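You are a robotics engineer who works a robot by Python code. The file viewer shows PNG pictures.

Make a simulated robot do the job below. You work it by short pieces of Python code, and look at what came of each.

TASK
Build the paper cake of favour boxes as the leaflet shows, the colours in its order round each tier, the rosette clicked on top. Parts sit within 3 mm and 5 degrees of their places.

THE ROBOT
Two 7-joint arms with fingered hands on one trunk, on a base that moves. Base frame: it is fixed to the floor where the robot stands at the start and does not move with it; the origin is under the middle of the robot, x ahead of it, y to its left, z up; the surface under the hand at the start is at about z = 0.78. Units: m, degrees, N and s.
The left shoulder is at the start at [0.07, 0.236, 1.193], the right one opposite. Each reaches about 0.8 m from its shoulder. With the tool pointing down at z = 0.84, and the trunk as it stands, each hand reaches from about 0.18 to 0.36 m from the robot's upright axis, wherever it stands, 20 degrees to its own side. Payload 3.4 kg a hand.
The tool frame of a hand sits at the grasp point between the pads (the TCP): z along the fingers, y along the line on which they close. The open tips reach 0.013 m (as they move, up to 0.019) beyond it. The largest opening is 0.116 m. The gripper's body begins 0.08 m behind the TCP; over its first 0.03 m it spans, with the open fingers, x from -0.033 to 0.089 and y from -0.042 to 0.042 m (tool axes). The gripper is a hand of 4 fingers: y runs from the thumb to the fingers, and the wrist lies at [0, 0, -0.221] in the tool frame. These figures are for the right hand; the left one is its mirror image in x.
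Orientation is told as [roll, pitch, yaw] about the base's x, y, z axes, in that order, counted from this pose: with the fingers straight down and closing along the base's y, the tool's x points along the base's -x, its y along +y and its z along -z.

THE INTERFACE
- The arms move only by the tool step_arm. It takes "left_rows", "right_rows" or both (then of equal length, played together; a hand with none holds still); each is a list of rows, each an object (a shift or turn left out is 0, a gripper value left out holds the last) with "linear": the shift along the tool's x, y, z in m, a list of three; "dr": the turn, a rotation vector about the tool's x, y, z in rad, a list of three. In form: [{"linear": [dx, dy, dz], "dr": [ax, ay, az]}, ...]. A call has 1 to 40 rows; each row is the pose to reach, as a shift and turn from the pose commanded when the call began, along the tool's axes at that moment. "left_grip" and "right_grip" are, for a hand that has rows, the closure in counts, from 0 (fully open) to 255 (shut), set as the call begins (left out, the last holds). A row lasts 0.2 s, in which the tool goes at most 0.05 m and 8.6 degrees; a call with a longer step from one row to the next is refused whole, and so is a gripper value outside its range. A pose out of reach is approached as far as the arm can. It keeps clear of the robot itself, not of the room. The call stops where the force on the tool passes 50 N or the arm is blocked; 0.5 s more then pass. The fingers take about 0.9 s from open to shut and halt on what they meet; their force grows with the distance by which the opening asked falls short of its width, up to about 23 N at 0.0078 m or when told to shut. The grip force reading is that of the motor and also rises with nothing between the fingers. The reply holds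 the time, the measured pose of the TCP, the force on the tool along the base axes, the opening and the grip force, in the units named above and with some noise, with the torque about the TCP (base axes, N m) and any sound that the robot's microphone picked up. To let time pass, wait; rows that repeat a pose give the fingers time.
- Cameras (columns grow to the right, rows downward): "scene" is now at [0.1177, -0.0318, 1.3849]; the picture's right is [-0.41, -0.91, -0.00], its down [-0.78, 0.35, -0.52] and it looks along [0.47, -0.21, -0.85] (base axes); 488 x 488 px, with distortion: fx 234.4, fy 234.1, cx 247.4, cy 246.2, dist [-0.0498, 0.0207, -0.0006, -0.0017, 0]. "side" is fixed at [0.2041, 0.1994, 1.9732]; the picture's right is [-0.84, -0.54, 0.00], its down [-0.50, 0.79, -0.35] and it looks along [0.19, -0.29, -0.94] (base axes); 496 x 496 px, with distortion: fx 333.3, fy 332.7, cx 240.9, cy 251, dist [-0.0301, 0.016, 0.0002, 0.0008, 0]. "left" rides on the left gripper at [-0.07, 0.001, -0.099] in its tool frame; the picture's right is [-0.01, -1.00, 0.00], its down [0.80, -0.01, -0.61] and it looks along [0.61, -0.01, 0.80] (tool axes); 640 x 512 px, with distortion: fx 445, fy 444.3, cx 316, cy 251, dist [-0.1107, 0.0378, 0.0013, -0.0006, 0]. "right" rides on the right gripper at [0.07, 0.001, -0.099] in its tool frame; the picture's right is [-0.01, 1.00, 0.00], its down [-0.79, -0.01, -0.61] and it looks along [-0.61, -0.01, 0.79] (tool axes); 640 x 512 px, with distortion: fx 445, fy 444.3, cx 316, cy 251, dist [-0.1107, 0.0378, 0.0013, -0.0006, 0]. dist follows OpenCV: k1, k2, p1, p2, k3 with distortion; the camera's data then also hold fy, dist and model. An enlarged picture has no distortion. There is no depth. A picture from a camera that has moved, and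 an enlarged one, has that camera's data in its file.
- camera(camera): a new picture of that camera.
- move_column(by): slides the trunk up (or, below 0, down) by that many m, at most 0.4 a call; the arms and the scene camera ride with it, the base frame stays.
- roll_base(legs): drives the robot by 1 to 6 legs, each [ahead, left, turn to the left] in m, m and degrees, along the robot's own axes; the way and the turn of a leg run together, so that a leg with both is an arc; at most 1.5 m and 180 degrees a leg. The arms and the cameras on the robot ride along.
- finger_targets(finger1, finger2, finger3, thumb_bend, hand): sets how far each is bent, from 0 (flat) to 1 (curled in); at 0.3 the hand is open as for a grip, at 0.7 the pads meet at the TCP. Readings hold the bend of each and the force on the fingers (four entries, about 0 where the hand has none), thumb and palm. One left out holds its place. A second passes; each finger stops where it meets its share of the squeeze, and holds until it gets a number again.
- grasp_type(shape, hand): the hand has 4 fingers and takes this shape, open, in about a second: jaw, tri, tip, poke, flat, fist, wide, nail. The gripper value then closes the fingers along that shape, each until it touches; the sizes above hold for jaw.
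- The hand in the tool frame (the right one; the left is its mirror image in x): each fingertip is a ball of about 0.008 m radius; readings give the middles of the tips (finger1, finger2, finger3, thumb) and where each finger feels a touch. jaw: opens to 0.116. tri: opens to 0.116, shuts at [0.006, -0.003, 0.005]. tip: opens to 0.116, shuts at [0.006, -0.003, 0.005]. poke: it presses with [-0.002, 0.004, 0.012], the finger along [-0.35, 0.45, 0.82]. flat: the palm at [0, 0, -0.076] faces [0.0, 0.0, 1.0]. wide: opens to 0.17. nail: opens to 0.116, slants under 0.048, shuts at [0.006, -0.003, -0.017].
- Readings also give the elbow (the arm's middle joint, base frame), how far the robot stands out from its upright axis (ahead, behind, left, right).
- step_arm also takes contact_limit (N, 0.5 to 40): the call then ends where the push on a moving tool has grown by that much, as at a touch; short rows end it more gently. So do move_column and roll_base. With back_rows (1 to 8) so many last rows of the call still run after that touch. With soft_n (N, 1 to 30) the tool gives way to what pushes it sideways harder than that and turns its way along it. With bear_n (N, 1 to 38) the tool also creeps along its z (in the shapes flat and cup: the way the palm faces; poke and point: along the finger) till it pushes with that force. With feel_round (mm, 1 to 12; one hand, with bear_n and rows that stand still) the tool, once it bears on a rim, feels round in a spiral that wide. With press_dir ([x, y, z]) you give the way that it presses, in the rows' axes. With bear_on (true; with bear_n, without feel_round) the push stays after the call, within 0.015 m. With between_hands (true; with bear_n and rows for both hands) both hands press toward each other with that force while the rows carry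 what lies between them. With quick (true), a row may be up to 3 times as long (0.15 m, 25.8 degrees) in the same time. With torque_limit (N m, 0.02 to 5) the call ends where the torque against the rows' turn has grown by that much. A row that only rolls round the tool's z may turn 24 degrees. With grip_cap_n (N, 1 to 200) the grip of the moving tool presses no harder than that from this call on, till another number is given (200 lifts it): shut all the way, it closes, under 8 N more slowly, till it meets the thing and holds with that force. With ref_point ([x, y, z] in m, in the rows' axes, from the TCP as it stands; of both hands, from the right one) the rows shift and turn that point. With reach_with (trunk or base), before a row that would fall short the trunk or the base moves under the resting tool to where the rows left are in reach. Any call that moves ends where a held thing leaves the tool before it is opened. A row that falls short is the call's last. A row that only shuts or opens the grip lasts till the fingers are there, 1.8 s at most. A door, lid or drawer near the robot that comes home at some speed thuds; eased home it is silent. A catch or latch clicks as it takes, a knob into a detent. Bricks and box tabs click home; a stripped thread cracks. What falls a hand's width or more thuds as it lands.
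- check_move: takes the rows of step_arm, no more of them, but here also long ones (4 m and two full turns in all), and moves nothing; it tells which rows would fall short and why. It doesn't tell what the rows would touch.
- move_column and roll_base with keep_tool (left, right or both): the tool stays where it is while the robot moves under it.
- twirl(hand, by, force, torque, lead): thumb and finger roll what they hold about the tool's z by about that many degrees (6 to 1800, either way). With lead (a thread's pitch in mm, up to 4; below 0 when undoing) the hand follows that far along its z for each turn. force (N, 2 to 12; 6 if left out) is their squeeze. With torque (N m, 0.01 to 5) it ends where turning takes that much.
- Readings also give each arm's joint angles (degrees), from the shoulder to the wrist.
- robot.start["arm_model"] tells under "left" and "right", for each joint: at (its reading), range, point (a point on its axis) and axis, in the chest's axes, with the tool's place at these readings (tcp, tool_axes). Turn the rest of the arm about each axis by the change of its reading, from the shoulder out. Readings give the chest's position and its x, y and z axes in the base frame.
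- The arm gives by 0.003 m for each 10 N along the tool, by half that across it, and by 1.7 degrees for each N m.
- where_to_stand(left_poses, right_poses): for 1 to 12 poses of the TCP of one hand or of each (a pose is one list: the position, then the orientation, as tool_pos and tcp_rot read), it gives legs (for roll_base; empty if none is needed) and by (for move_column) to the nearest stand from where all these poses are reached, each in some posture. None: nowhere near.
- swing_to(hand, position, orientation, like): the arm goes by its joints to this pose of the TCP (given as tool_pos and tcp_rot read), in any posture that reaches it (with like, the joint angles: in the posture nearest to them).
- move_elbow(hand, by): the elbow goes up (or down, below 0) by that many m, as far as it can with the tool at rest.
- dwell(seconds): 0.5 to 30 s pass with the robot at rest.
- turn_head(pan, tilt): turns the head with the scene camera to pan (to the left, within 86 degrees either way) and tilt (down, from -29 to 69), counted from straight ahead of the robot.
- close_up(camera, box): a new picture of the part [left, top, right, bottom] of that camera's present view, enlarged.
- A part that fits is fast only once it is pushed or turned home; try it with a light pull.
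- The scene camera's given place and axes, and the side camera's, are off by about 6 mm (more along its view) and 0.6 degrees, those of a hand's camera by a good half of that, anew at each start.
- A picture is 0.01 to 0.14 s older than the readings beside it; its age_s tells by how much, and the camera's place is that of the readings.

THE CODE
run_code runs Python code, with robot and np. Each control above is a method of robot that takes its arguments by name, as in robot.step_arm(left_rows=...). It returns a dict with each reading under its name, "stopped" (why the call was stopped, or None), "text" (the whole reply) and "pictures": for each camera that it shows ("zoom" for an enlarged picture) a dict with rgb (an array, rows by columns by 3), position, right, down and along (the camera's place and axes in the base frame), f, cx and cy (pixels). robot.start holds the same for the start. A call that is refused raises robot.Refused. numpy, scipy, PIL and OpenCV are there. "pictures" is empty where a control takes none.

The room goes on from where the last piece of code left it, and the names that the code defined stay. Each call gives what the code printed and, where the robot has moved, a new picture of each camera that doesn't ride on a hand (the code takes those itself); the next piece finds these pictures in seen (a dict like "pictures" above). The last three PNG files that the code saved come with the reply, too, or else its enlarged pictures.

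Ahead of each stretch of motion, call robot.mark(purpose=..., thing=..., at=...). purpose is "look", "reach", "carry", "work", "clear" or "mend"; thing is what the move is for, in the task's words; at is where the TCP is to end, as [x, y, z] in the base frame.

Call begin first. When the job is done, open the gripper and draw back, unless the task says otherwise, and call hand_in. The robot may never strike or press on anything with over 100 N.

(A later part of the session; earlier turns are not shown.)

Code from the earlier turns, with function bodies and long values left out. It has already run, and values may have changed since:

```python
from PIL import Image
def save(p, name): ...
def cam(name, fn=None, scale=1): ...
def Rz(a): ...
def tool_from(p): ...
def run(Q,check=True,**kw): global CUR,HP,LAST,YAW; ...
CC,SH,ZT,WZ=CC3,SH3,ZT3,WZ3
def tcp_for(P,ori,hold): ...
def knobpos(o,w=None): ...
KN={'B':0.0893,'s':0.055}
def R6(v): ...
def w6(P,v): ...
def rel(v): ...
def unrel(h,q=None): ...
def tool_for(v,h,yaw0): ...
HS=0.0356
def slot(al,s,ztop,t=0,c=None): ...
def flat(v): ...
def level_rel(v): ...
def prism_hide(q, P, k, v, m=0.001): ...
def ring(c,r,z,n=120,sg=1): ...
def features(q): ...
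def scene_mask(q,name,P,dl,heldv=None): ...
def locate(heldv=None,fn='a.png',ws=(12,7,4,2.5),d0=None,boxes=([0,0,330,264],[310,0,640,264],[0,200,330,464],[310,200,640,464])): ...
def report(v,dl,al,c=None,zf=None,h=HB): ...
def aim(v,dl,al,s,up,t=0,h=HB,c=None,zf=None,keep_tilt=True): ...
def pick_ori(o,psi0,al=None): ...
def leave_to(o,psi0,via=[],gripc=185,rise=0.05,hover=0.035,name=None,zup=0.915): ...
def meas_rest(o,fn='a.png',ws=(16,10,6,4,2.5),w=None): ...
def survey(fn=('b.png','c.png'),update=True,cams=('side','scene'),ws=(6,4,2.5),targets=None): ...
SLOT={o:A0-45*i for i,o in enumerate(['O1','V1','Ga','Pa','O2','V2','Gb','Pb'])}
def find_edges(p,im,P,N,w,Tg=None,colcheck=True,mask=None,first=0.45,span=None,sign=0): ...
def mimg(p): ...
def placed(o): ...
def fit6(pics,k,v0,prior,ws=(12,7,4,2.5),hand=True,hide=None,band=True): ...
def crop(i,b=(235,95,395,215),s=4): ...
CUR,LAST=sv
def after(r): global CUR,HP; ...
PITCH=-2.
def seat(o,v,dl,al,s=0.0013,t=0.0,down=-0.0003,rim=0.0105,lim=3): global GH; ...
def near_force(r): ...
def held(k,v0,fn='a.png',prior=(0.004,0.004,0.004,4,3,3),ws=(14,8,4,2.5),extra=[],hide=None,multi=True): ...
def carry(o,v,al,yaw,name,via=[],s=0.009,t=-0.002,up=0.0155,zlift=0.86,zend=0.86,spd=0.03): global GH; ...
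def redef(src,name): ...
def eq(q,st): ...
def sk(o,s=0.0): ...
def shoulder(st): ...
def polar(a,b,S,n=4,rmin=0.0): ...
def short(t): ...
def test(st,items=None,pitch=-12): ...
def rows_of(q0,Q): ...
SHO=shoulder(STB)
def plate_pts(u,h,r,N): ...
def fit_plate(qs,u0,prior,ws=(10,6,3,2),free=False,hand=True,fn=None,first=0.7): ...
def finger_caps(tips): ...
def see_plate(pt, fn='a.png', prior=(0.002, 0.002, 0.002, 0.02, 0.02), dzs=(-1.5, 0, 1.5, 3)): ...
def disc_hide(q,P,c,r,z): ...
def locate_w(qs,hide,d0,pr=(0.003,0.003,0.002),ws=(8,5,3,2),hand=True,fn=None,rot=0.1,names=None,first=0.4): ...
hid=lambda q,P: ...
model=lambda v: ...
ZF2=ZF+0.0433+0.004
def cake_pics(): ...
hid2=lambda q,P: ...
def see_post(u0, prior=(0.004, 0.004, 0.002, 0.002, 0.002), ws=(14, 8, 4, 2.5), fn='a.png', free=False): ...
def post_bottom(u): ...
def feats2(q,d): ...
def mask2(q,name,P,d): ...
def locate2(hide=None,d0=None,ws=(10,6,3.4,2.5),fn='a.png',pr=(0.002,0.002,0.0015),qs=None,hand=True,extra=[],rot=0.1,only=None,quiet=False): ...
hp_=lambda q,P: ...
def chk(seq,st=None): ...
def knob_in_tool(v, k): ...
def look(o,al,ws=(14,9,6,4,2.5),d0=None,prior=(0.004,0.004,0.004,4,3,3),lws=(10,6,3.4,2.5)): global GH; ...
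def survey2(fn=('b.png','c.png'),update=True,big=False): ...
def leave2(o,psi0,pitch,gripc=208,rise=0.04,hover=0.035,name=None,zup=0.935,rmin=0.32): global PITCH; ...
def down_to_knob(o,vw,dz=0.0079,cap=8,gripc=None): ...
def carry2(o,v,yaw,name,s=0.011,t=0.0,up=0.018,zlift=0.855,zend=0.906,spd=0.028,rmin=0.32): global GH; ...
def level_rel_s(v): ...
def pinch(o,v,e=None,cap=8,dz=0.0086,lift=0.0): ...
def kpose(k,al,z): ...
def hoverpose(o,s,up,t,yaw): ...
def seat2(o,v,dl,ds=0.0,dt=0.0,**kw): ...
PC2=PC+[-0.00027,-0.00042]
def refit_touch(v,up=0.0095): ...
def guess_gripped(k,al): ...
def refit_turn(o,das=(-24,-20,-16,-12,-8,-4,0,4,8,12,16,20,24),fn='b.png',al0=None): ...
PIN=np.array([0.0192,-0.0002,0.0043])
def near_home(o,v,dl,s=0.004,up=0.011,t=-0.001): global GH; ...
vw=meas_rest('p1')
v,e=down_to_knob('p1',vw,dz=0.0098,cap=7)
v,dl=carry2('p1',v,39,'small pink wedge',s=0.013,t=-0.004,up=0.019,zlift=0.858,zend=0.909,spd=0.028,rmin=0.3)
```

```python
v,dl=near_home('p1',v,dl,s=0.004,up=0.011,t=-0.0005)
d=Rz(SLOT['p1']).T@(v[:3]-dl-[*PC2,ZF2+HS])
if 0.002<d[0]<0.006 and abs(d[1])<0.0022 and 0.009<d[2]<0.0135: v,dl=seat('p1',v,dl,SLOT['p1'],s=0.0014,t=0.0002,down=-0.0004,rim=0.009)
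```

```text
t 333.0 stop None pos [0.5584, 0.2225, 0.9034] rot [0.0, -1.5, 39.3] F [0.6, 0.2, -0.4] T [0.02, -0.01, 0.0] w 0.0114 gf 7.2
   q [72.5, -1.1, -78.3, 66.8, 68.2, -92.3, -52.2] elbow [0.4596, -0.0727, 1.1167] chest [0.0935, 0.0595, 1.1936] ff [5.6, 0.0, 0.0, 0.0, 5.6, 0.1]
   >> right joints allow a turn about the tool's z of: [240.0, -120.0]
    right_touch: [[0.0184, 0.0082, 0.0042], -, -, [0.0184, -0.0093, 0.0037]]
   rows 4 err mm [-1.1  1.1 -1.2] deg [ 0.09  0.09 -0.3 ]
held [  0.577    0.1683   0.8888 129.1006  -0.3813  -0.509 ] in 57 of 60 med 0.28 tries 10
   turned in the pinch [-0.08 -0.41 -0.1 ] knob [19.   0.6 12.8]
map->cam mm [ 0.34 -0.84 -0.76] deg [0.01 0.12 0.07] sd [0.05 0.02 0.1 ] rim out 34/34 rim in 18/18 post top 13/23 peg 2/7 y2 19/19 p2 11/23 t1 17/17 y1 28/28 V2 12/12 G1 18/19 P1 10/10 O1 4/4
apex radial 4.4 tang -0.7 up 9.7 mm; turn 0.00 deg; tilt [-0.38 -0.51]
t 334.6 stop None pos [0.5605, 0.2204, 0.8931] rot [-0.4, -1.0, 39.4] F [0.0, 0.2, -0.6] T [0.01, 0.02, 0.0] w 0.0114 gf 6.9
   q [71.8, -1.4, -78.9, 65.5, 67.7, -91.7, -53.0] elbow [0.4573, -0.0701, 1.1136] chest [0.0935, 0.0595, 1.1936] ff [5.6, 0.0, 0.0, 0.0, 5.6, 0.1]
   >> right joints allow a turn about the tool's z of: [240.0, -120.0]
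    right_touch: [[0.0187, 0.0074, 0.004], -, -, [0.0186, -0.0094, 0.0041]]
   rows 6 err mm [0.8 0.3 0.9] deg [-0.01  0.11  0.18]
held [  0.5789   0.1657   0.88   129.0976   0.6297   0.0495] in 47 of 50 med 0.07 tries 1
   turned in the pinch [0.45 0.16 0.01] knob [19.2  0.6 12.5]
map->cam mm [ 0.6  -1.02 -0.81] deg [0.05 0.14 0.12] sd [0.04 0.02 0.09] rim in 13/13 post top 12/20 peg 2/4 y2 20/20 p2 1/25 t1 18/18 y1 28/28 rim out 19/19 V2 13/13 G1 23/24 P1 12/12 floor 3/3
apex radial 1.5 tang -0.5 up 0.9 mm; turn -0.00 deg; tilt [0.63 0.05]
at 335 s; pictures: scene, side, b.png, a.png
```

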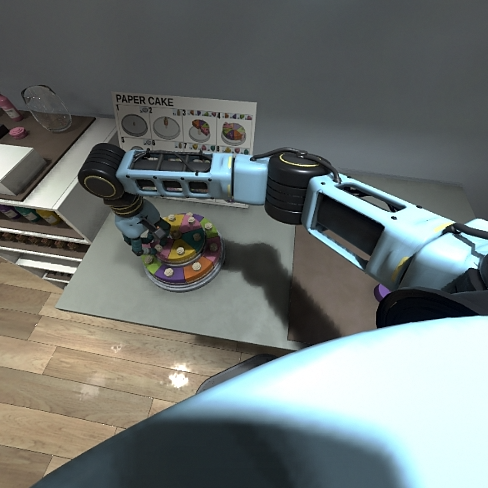

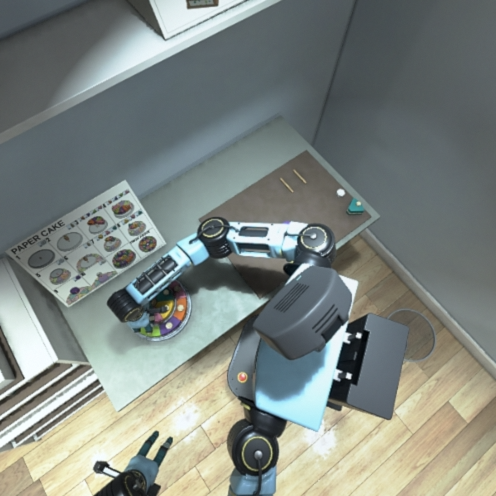

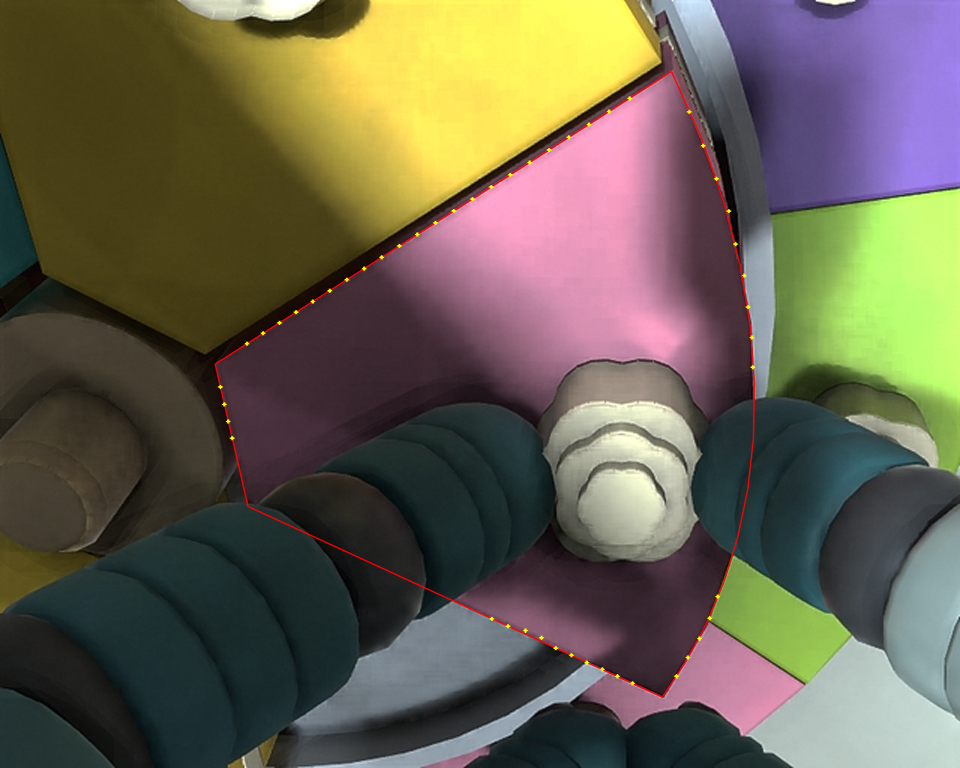

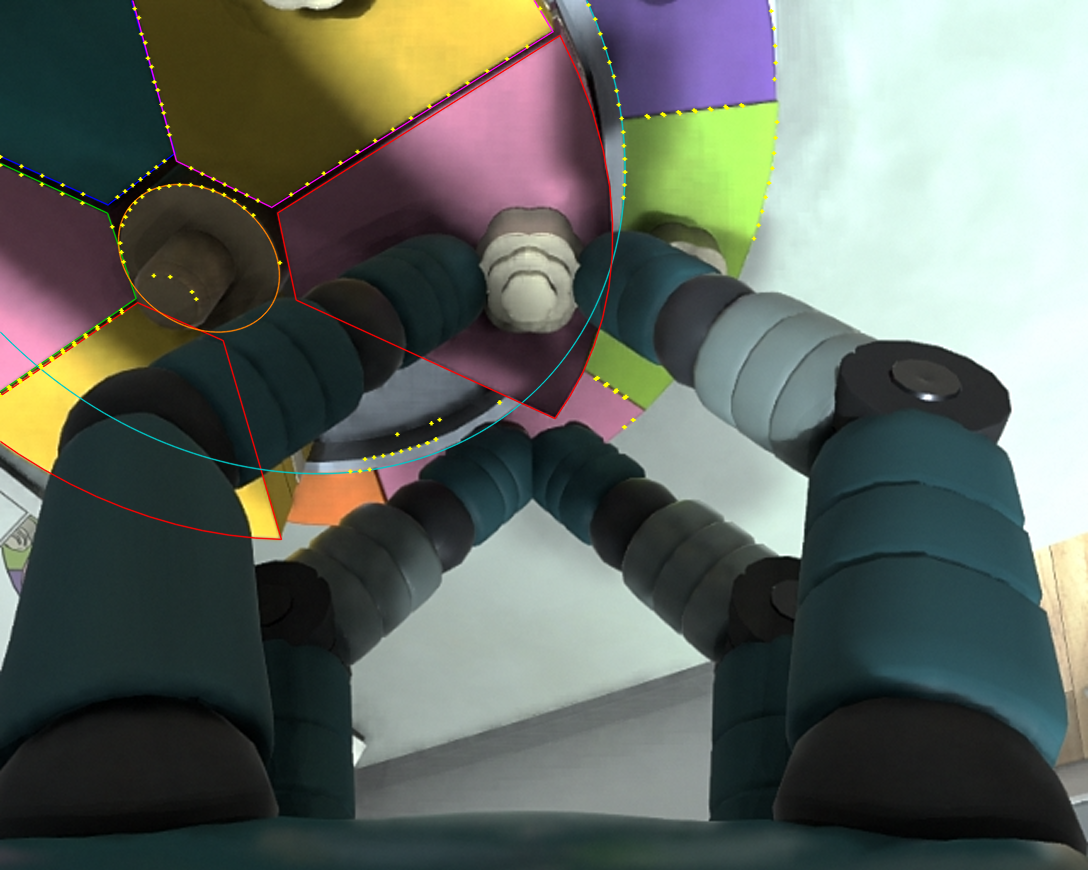

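```python
GH=rel(v); a=aim(v,dl,SLOT['p1'],0.0014,-0.0003,0.0003,keep_tilt=True,h=HS,c=PC2,zf=ZF2); m=a.copy(); m[2]=CUR[2]
r=run(np.vstack([m,a]),contact_limit=3)
v,dl=look('p1',SLOT['p1'],ws=(5,3,2),d0=dl,prior=(0.001,0.001,0.001,1,0.5,0.5),lws=(8,5,3.4,2.5))
# reach test for the last wedge, pinch turned 17 degrees so the idle fingers swing outward
k=knobpos('t2'); A=tcp_for([*k,0.9],[-42.4,0,-4],PIN); Bq=tcp_for([*sk('t2',0.025),0.96],[142.1,0,-4],PIN); l=CUR.copy(); l[2]=0.942; A2=tcp_for([*k,0.91],[-42.4,0,-4],PIN)
for ex in (0,8):
    Bq[3]=142.1+ex; print(ex,short(chk([l]+polar(l,A,SHO,4,0.32)+[A,tcp_for([*k,0.832],[-42.4,0,-4],PIN),A2]+polar(A2,Bq,SHO,4,0.32)+[Bq,tcp_for([*sk('t2',0.025),0.9],[142.1+ex,0,-4],PIN),tcp_for([*sk('t2',0.0),0.888],[142.1+ex,0,-4],PIN)])))
```

```text
t 335.2 stop None pos [0.5585, 0.2199, 0.8929] rot [-0.2, -1.1, 39.4] F [0.2, 0.8, -0.1] T [0.01, 0.01, 0.03] w 0.0114 gf 7.1
   q [71.6, -1.2, -78.9, 65.8, 67.7, -91.6, -52.8] elbow [0.4583, -0.0739, 1.1127] chest [0.0935, 0.0595, 1.1936] ff [5.7, 0.1, 0.0, 0.1, 5.7, 0.1]
   >> right joints allow a turn about the tool's z of: [240.0, -120.0]
    right_touch: [[0.0193, 0.0077, 0.0041], -, -, [0.0193, -0.0091, 0.0036]]
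   rows 2 err mm [0.7 1.1 0.2] deg [ 0.01 -0.03 -0.05]
held [  0.5791   0.1662   0.879  129.1557   0.6357  -0.0121] in 46 of 50 med 0.03 tries 10
   turned in the pinch [ 0.05 -0.09  0.05] knob [19.1  0.6 12.4]
map->cam mm [ 1.5  -0.1  -1.05] deg [0.04 0.09 0.13] sd [0.04 0.02 0.09] floor 12/12 post top 12/24 peg 3/6 y2 18/18 p2 18/25 t1 18/18 y1 28/28 rim out 19/19 V2 13/13 G1 24/24 P1 12/12 rim in 4/4
apex radial 1.6 tang 0.3 up 0.1 mm; turn 0.06 deg; tilt [ 0.64 -0.01]
0 row 11, 12, 13 (row 11: joint 1, 2; short by 0.211 m and 28.0 deg
8 row 11, 12, 13 (row 11: joint 1, 2; short by 0.211 m and 30.0 deg
at 335 s; pictures: scene, side, b.png, a.png
```

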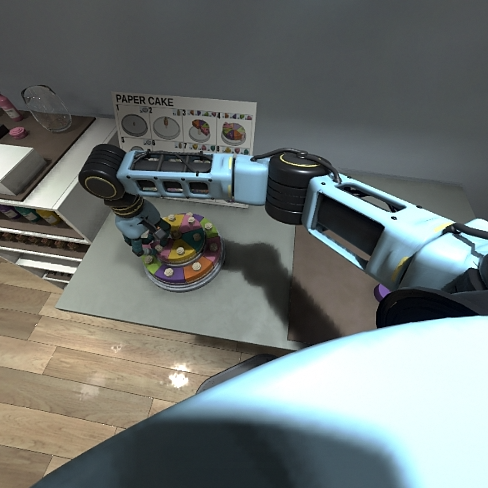

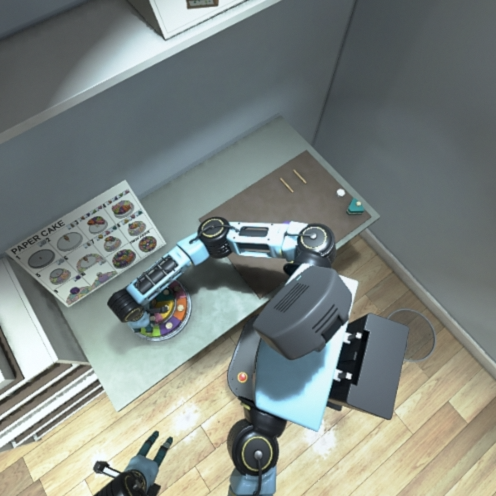

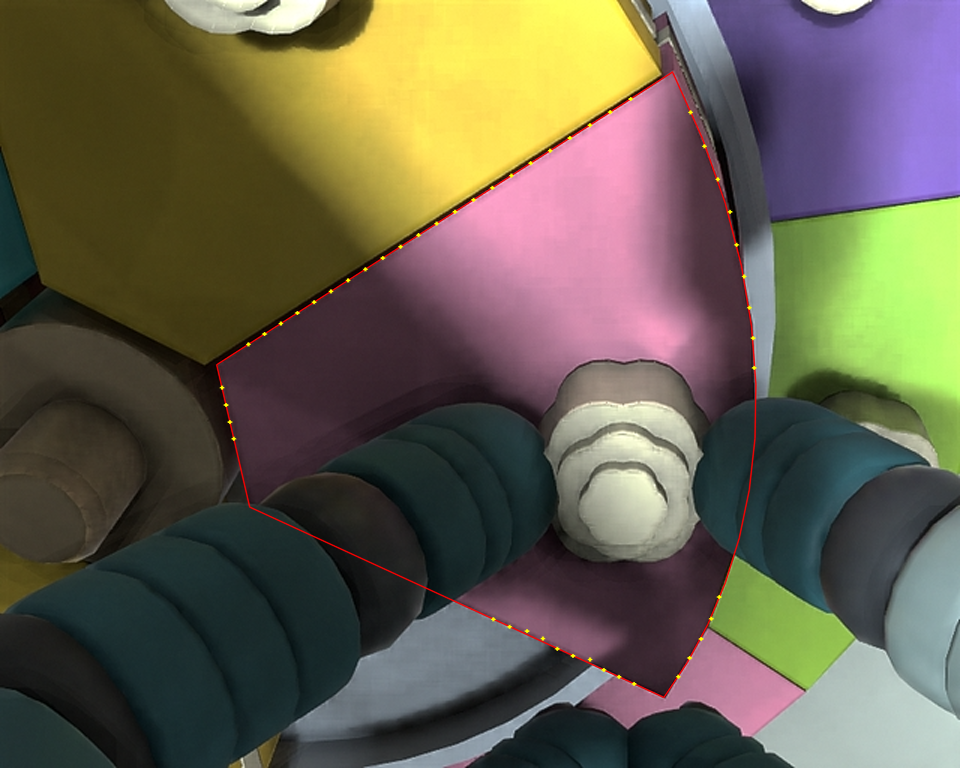

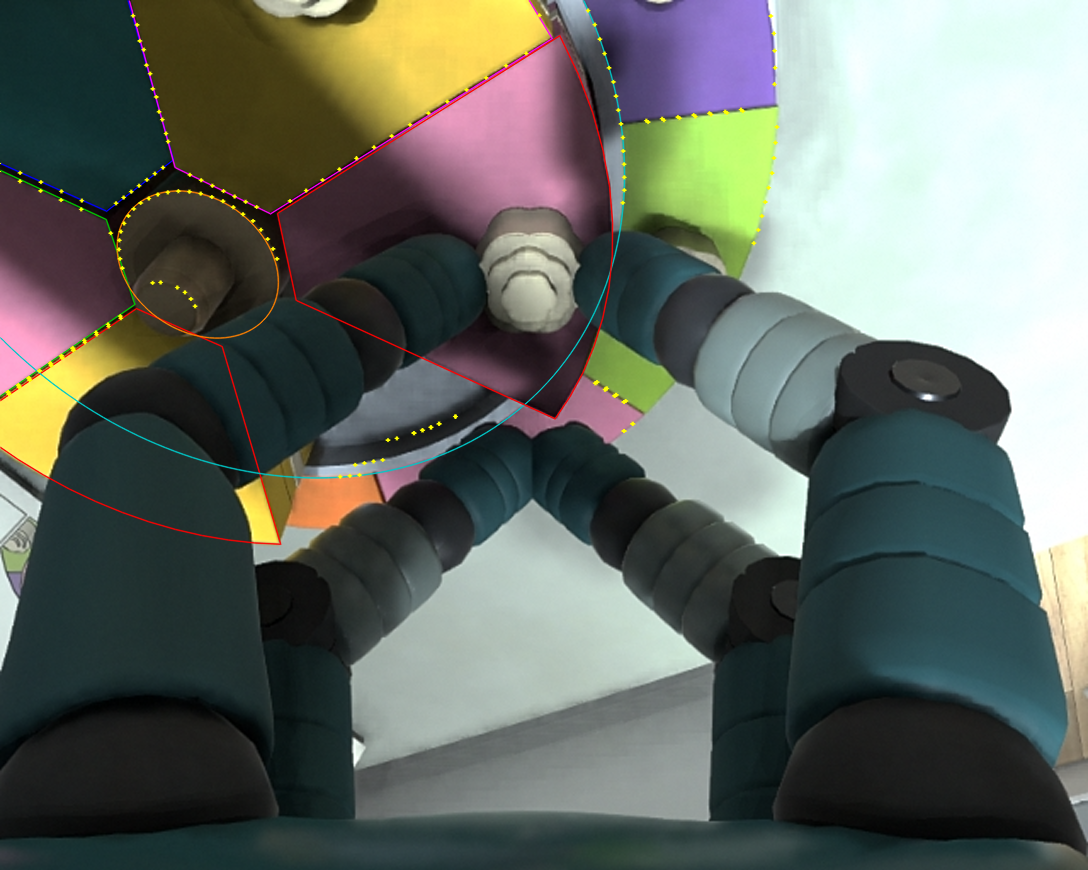

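```python
def t2test(a,b,pitch=-4,rmin=0.32,s=0.02,zb=0.95,full=False):
    k=knobpos('t2'); A=tcp_for([*k,0.89],[a,0,pitch],PIN); Bq=tcp_for([*sk('t2',s),zb],[b,0,pitch],PIN); l=CUR.copy(); l[2]=0.942; A2=tcp_for([*k,0.89],[a,0,pitch],PIN)
    t=chk([l]+polar(l,A,SHO,4,rmin)+[A,tcp_for([*k,0.832],[a,0,pitch],PIN),A2]+polar(A2,Bq,SHO,5,rmin)+[Bq,tcp_for([*sk('t2',s),0.9],[b,0,pitch],PIN),tcp_for([*sk('t2',0.0),0.888],[b,0,pitch],PIN)])
    return t if full else short(t)
print(t2test(-42.4,142.1,full=True))
for rmin in (0.32,0.38,0.42):
    print(rmin,'A',t2test(-42.4,142.1,rmin=rmin)); print(rmin,'B',t2test(-188.4,-3.9,rmin=rmin))
```

```text
every row is in reach
0.32 A ok
0.32 B ok
0.38 A ok
0.38 B ok
0.42 A ok
0.42 B ok
at 335 s; pictures: scene, side
```

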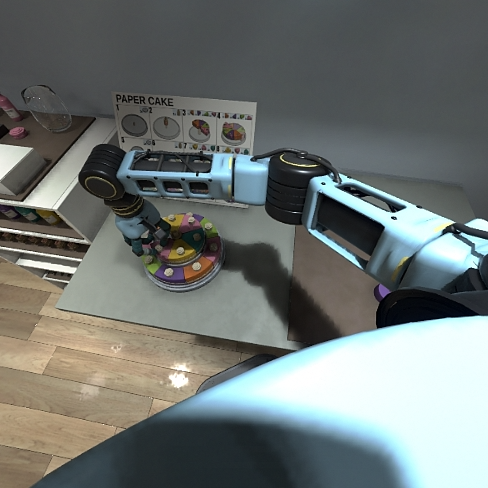

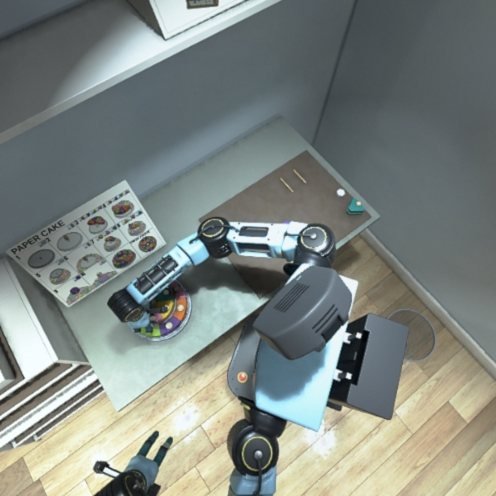

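```python
placed('p1'); ROT=-17
def pick_ori(o,psi0,al=None):
    al=WZ[o][2] if al is None else al; b=al-90+ROT; return [b+180*np.round((psi0-b)/180),0,PITCH]
r=leave2('t2',-42.4,-4,gripc=214,name='small teal wedge',zup=0.942,rmin=0.33)
vw=meas_rest('t2'); _=survey2(fn=('b.png',None))
```

```text
t 343.1 stop None pos [0.1715, -0.5829, 0.8642] rot [0.0, -4.0, -42.4] F [0.2, -0.3, -0.2] T [0.05, 0.02, -0.02] w 0.0266 gf 0.0
   q [53.3, 142.8, -119.8, 95.8, 130.0, -37.1, -110.7] elbow [0.0793, -0.377, 1.3038] chest [0.0917, 0.0569, 1.1939] ff [0.0, 0.1, 0.0, 0.0, 0.0, 0.0]
   >> right joints allow a turn about the tool's z of: [300.0, -60.0]
   rows 30 err mm [-2.2  0.   0.1] deg [ 0.18 -0.23  0.11]
held [   0.1823   -0.5218    0.8237 -115.2418    0.068     0.0087] in 90 of 100 med 0.28 tries 1
   from map mm [-0.6  0.6 -0.4] deg 0.29
side cake shift [-0.22  0.27] small plate - PC [ 0.28 -0.72]
   y2 radial 0.9 tang 0.4 (knob 0.0) turn -0.33 in 106 of 106
   p2 radial 0.1 tang -0.0 (knob -0.3) turn -0.30 in 64 of 64
   t1 radial 0.9 tang -1.2 (knob -1.2) turn 0.04 in 72 of 81
   y1 radial 0.4 tang -0.1 (knob -0.2) turn -0.16 in 117 of 117
   p1 radial 1.0 tang 0.3 (knob 0.4) turn 0.10 in 105 of 105
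scene cake shift [0.27 0.07] small plate - PC [ 0.19 -0.82]
   y2 radial 0.9 tang 0.5 (knob 0.1) turn -0.46 in 92 of 92
   p2 radial -0.0 tang 0.3 (knob -0.3) turn -0.65 in 58 of 60
   t1 radial 0.9 tang -1.3 (knob -0.7) turn 0.68 in 107 of 107
   y1 radial 0.5 tang -0.1 (knob -0.4) turn -0.22 in 117 of 117
   p1 radial 1.0 tang 0.3 (knob 0.0) turn -0.26 in 91 of 95
at 343 s; pictures: scene, side, a.png, b.png
```

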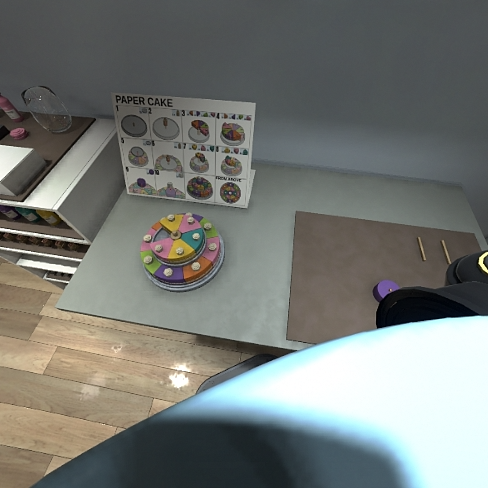

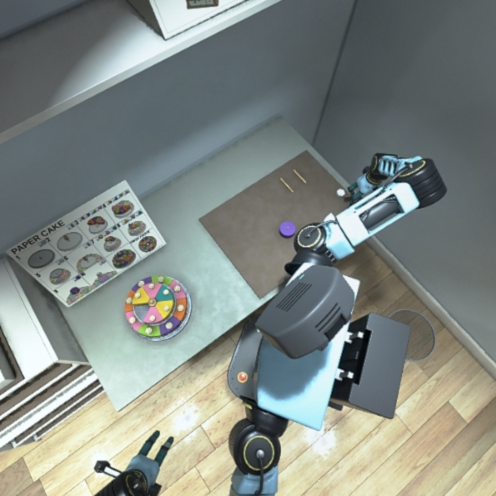

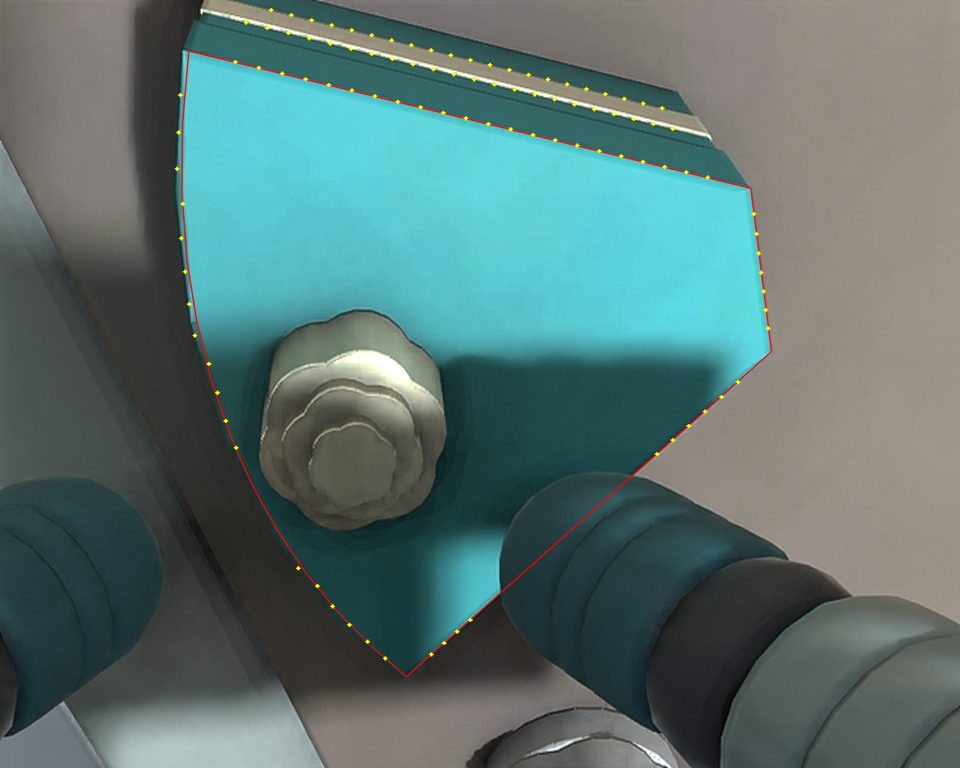

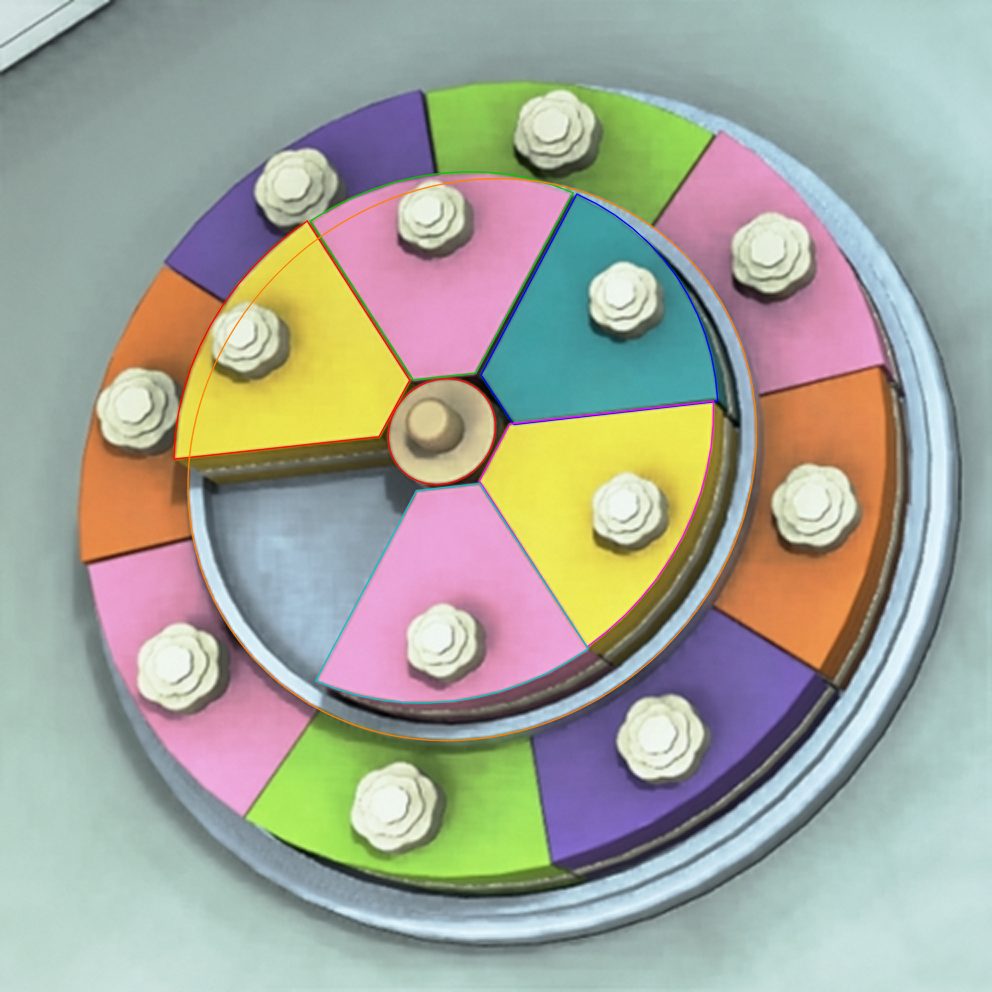

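```python
import inspect
import dis
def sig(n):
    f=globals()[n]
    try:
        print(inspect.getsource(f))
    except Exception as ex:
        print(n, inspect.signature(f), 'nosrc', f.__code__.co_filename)
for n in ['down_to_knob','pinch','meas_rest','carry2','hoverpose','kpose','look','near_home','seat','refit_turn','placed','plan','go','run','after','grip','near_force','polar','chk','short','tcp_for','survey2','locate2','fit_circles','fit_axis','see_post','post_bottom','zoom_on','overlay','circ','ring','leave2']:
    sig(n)
```

```text
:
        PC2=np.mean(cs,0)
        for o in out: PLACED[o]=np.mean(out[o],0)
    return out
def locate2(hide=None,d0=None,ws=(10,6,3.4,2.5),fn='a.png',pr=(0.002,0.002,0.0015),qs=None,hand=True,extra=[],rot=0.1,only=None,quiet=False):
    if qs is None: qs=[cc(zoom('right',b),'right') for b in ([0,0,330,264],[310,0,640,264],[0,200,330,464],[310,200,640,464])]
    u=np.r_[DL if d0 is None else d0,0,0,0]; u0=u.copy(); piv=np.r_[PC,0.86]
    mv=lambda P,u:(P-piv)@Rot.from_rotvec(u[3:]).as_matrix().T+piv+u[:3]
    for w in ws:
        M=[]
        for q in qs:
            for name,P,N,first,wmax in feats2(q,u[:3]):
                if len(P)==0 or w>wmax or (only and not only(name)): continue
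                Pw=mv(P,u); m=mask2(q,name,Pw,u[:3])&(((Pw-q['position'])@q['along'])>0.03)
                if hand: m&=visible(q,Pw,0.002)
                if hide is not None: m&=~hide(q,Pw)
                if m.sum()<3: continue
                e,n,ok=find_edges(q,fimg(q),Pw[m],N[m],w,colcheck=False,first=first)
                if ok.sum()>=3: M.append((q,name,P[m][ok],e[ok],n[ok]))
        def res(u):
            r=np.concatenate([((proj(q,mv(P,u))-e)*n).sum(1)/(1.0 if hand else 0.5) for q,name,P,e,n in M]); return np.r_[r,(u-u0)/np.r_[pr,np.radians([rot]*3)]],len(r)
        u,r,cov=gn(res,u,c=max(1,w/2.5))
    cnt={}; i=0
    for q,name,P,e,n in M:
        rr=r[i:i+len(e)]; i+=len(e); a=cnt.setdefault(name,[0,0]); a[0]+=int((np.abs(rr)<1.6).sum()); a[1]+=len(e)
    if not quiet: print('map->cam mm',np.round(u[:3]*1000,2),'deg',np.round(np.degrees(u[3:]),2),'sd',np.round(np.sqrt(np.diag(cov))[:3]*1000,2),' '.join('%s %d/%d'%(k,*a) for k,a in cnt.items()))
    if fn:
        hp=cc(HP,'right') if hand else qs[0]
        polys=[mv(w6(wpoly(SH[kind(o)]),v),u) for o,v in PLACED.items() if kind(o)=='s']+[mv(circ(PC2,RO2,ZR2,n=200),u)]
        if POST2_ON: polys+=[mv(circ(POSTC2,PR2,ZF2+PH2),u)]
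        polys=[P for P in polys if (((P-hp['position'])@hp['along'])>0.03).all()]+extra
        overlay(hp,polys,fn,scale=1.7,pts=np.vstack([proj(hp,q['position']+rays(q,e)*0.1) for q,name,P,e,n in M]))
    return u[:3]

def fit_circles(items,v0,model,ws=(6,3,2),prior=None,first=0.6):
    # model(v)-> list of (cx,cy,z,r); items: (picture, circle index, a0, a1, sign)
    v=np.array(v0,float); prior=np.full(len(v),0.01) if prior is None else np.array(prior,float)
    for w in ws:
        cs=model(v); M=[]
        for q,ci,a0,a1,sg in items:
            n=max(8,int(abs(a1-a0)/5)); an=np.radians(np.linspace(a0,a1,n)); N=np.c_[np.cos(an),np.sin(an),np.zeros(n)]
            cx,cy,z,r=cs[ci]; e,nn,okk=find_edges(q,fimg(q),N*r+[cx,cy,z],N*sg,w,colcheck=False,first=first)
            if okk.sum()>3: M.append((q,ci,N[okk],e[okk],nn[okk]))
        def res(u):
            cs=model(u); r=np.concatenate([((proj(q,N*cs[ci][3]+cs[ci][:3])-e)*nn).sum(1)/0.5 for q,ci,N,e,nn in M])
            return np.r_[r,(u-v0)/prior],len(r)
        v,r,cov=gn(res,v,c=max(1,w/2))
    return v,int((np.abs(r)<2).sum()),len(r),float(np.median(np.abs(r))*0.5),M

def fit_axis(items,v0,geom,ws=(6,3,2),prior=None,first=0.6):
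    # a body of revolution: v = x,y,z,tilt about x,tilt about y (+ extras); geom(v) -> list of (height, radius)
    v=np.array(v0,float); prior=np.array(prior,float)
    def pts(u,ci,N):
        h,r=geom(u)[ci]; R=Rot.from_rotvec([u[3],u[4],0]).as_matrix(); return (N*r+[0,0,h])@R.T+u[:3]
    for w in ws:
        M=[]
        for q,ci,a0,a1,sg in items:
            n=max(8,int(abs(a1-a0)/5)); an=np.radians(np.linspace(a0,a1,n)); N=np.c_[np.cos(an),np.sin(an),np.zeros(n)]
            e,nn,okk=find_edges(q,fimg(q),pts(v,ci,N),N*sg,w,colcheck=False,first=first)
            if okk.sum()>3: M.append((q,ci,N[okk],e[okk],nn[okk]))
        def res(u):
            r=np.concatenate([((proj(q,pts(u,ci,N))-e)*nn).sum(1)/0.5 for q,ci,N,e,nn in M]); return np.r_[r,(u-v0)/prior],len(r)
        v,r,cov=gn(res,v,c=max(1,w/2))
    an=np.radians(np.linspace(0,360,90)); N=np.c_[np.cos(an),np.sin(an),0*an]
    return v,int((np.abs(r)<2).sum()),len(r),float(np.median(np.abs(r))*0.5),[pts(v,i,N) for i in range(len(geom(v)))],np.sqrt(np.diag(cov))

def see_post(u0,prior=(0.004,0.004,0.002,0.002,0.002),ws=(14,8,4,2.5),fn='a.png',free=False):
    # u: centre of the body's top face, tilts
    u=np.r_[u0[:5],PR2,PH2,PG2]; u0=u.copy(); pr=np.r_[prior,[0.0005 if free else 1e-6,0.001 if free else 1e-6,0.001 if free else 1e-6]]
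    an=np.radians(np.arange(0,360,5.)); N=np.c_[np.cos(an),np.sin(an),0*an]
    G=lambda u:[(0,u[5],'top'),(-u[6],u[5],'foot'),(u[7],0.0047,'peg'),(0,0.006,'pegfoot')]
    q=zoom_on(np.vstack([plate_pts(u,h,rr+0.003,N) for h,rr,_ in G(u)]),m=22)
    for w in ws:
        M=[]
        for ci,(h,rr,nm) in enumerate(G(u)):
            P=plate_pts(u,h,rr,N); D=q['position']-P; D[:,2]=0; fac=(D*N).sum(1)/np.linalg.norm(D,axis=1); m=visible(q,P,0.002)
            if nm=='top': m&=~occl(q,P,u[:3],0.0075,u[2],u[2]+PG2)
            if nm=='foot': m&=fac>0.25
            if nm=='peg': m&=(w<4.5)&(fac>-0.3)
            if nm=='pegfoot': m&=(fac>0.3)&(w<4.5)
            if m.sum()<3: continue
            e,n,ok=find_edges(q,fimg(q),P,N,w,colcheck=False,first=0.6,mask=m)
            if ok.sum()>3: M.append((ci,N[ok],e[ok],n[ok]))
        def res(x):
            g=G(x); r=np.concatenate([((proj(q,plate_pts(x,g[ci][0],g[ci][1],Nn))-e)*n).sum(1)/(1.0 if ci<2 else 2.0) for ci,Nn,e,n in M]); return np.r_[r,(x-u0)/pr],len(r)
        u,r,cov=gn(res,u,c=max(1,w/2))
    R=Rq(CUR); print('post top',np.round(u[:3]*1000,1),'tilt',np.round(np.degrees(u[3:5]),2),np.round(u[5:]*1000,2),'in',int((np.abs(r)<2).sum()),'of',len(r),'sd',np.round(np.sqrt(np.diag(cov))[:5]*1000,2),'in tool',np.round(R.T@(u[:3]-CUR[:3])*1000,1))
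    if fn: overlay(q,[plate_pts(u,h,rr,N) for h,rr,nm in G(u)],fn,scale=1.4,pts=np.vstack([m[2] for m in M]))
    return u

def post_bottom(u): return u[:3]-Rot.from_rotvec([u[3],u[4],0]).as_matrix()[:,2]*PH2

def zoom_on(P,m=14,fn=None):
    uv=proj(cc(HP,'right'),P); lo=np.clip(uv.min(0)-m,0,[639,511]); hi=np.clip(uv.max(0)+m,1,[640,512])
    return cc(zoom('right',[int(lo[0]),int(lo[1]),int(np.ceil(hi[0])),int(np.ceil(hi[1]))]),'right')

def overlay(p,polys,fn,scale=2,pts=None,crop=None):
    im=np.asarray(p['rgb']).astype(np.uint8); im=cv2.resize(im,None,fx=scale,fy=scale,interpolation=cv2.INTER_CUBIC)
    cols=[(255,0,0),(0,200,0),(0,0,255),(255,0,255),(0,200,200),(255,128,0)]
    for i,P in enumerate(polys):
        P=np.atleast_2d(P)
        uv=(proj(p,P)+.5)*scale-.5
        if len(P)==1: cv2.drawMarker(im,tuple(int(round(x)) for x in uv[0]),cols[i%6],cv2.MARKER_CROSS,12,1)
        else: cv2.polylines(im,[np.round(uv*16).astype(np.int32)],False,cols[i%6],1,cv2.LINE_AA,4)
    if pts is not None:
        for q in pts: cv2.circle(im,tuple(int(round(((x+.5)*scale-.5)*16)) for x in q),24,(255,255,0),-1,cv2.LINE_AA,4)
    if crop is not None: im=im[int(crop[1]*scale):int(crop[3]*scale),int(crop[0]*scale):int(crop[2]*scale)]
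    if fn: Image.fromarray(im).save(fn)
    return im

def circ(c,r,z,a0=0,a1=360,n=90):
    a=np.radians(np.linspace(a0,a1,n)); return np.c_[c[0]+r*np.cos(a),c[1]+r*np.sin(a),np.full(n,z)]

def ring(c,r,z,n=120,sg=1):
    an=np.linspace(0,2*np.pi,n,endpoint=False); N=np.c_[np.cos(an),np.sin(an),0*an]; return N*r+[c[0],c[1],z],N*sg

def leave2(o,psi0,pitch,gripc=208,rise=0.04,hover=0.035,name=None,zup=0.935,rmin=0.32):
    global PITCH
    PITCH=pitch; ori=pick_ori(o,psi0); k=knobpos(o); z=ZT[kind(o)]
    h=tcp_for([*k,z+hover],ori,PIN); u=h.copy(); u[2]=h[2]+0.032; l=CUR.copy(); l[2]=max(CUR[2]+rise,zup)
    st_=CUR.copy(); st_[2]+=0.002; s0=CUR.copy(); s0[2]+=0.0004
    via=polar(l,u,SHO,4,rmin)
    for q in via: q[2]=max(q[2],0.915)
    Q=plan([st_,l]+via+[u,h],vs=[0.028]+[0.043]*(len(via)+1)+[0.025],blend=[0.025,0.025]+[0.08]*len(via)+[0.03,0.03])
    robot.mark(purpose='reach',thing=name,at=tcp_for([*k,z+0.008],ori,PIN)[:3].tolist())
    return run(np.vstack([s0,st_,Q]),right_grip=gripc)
at 343 s; pictures: none, as the robot has not moved
```

```python
HP=cam('right'); CUR=tool_from(HP); save(HP,'b.png') if False else Image.fromarray(np.asarray(HP['rgb']).astype(np.uint8)).save('b.png')
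vw2=meas_rest('t2',w=vw,ws=(10,6,4,2.5)); print(CUR, LAST['right_fingertips'])
print(pick_ori('t2',CUR[3],vw2[3]))
```

```text
held [   0.1823   -0.5218    0.8237 -115.2269    0.1074    0.0351] in 90 of 99 med 0.31 tries 1
   from map mm [-0.  0.  0.] deg 0.01
[  0.1711  -0.5841   0.8648 -42.3551  -0.2311  -3.8865] [[0.0191, 0.0206, 0.0055], [-0.0193, 0.0222, 0.0038], [-0.0189, -0.0219, 0.005], [0.0175, -0.022, 0.0056]]
[np.float64(-42.226928985196594), 0, -4]
at 343 s; pictures: b.png, a.png
```

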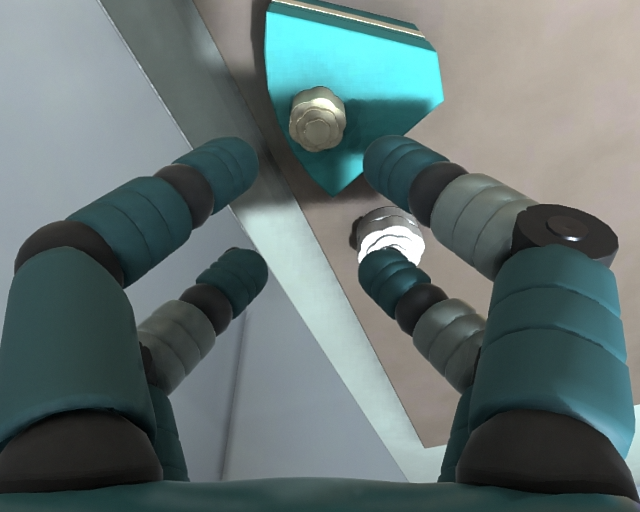

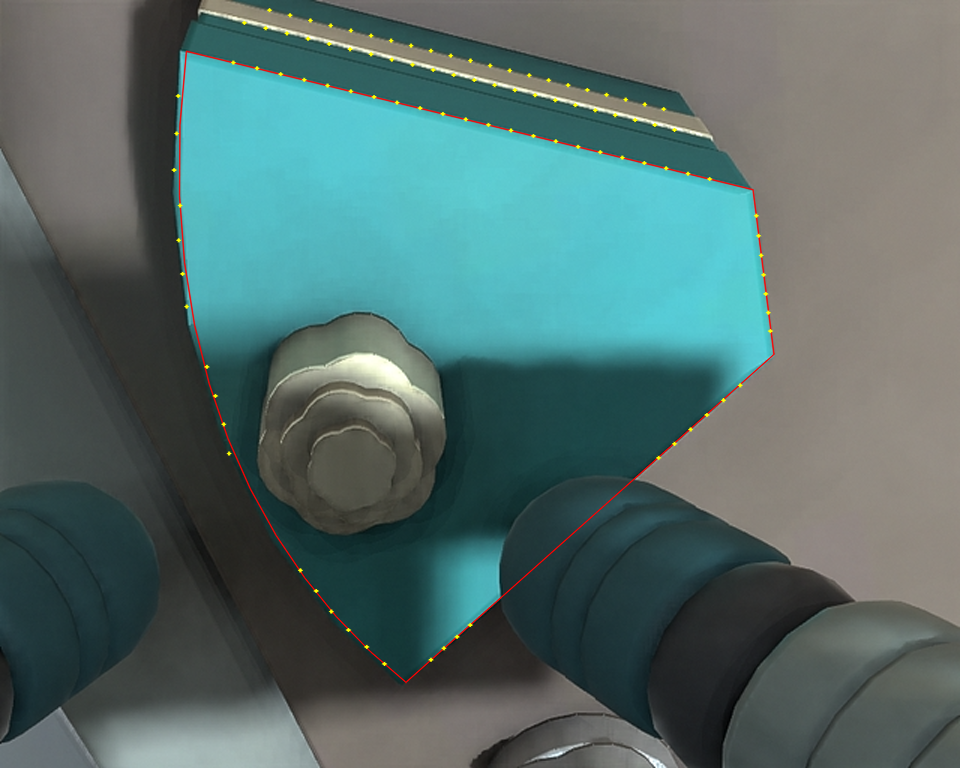

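```python
vw=vw2
kn=w6(np.array([[KN['s'],0,0]]),vw)[0]
robot.mark(purpose='reach',thing='small teal wedge box',at=tcp_for(kn+[0,0,0.0083],pick_ori('t2',CUR[3],vw[3]),PIN)[:3].tolist())
v,e=down_to_knob('t2',vw,dz=0.0098,cap=7)
```

```text
t 344.5 stop None pos [0.1744, -0.5832, 0.8392] rot [0.3, -4.3, -42.5] F [0.1, -0.7, 1.0] T [0.0, -0.02, -0.02] w 0.0267 gf 0.0
   q [56.7, 139.9, -123.5, 93.8, 129.2, -34.5, -110.4] elbow [0.0833, -0.3866, 1.282] chest [0.0918, 0.0568, 1.1939] ff [0.6, 0.0, 0.1, 0.0, 0.0, 0.1]
   >> right joints allow a turn about the tool's z of: [300.0, -70.0]
    right_touch: [[0.0227, 0.023, 0.0134], -, -, -]
   rows 5 err mm [ 1.5 -1.5  0.8] deg [-0.13  0.31 -0.25]
held [   0.183    -0.5231    0.8251 -115.2746    0.1586   -0.0277] in 97 of 98 med 0.21 tries 1
   tips from knob foot mm (across, along, up) [0.7 0.5 9. ]
at 344 s; pictures: scene, side, a.png
```

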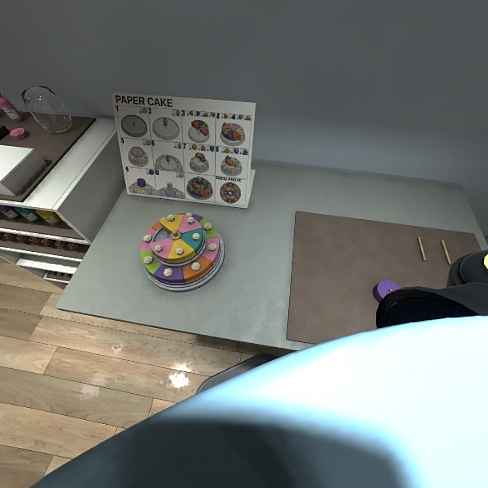

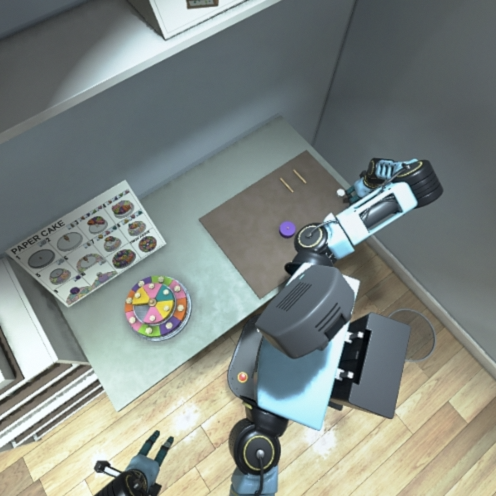

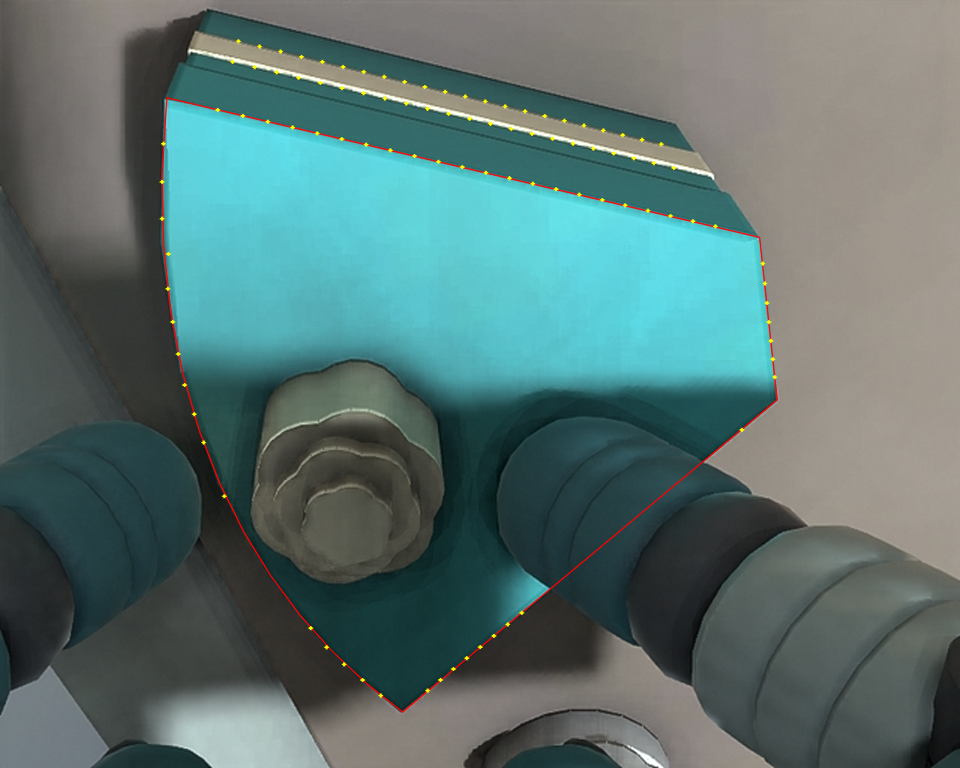

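```python
v,r=pinch('t2',v,e+[0.0002,0,0],cap=7,dz=0.0090)
print(r['right_fingertips'])
```

```text
t 345.6 stop None pos [0.174, -0.5828, 0.8408] rot [0.3, -4.3, -42.5] F [0.3, 0.5, 1.7] T [0.04, 0.01, -0.02] w 0.0083 gf 2.6
   q [56.7, 140.0, -123.4, 93.8, 129.2, -34.6, -110.4] elbow [0.0833, -0.3866, 1.282] chest [0.0917, 0.0571, 1.1939] ff [2.8, 0.0, 0.0, 0.0, 0.7, 0.0]
   >> right joints allow a turn about the tool's z of: [300.0, -70.0]
    right_touch: [[0.0211, 0.0124, 0.01], -, -, [0.0188, -0.0099, 0.0048]]
t 346.2 stop None pos [0.1739, -0.5829, 0.8405] rot [0.3, -4.3, -42.5] F [0.6, -0.8, 0.6] T [0.0, -0.01, 0.02] w 0.0089 gf 7.0
   q [56.7, 139.9, -123.5, 93.8, 129.2, -34.6, -110.5] elbow [0.0833, -0.3866, 1.282] chest [0.0916, 0.057, 1.1939] ff [8.0, 0.1, 0.1, 0.0, 6.9, 0.1]
   >> right joints allow a turn about the tool's z of: [300.0, -70.0]
    right_touch: [[0.0199, 0.0094, 0.0069], -, -, [0.0193, -0.0107, 0.0055]]
   tips [[0.0188, 0.0126, 0.0052], [-0.0185, 0.0058, 0.0037], [-0.0195, -0.0055, 0.0046], [0.0183, -0.0151, 0.0046]]
held [   0.182    -0.522     0.8243 -115.1889    0.1626   -0.1171] in 91 of 93 med 0.19 tries 1
knob in tool [19.8 -1.4 13.6] 6.9
[[0.0188, 0.0126, 0.0052], [-0.0185, 0.0058, 0.0037], [-0.0195, -0.0055, 0.0046], [0.0183, -0.0151, 0.0046]]
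at 346 s; pictures: scene, side, a.png
```

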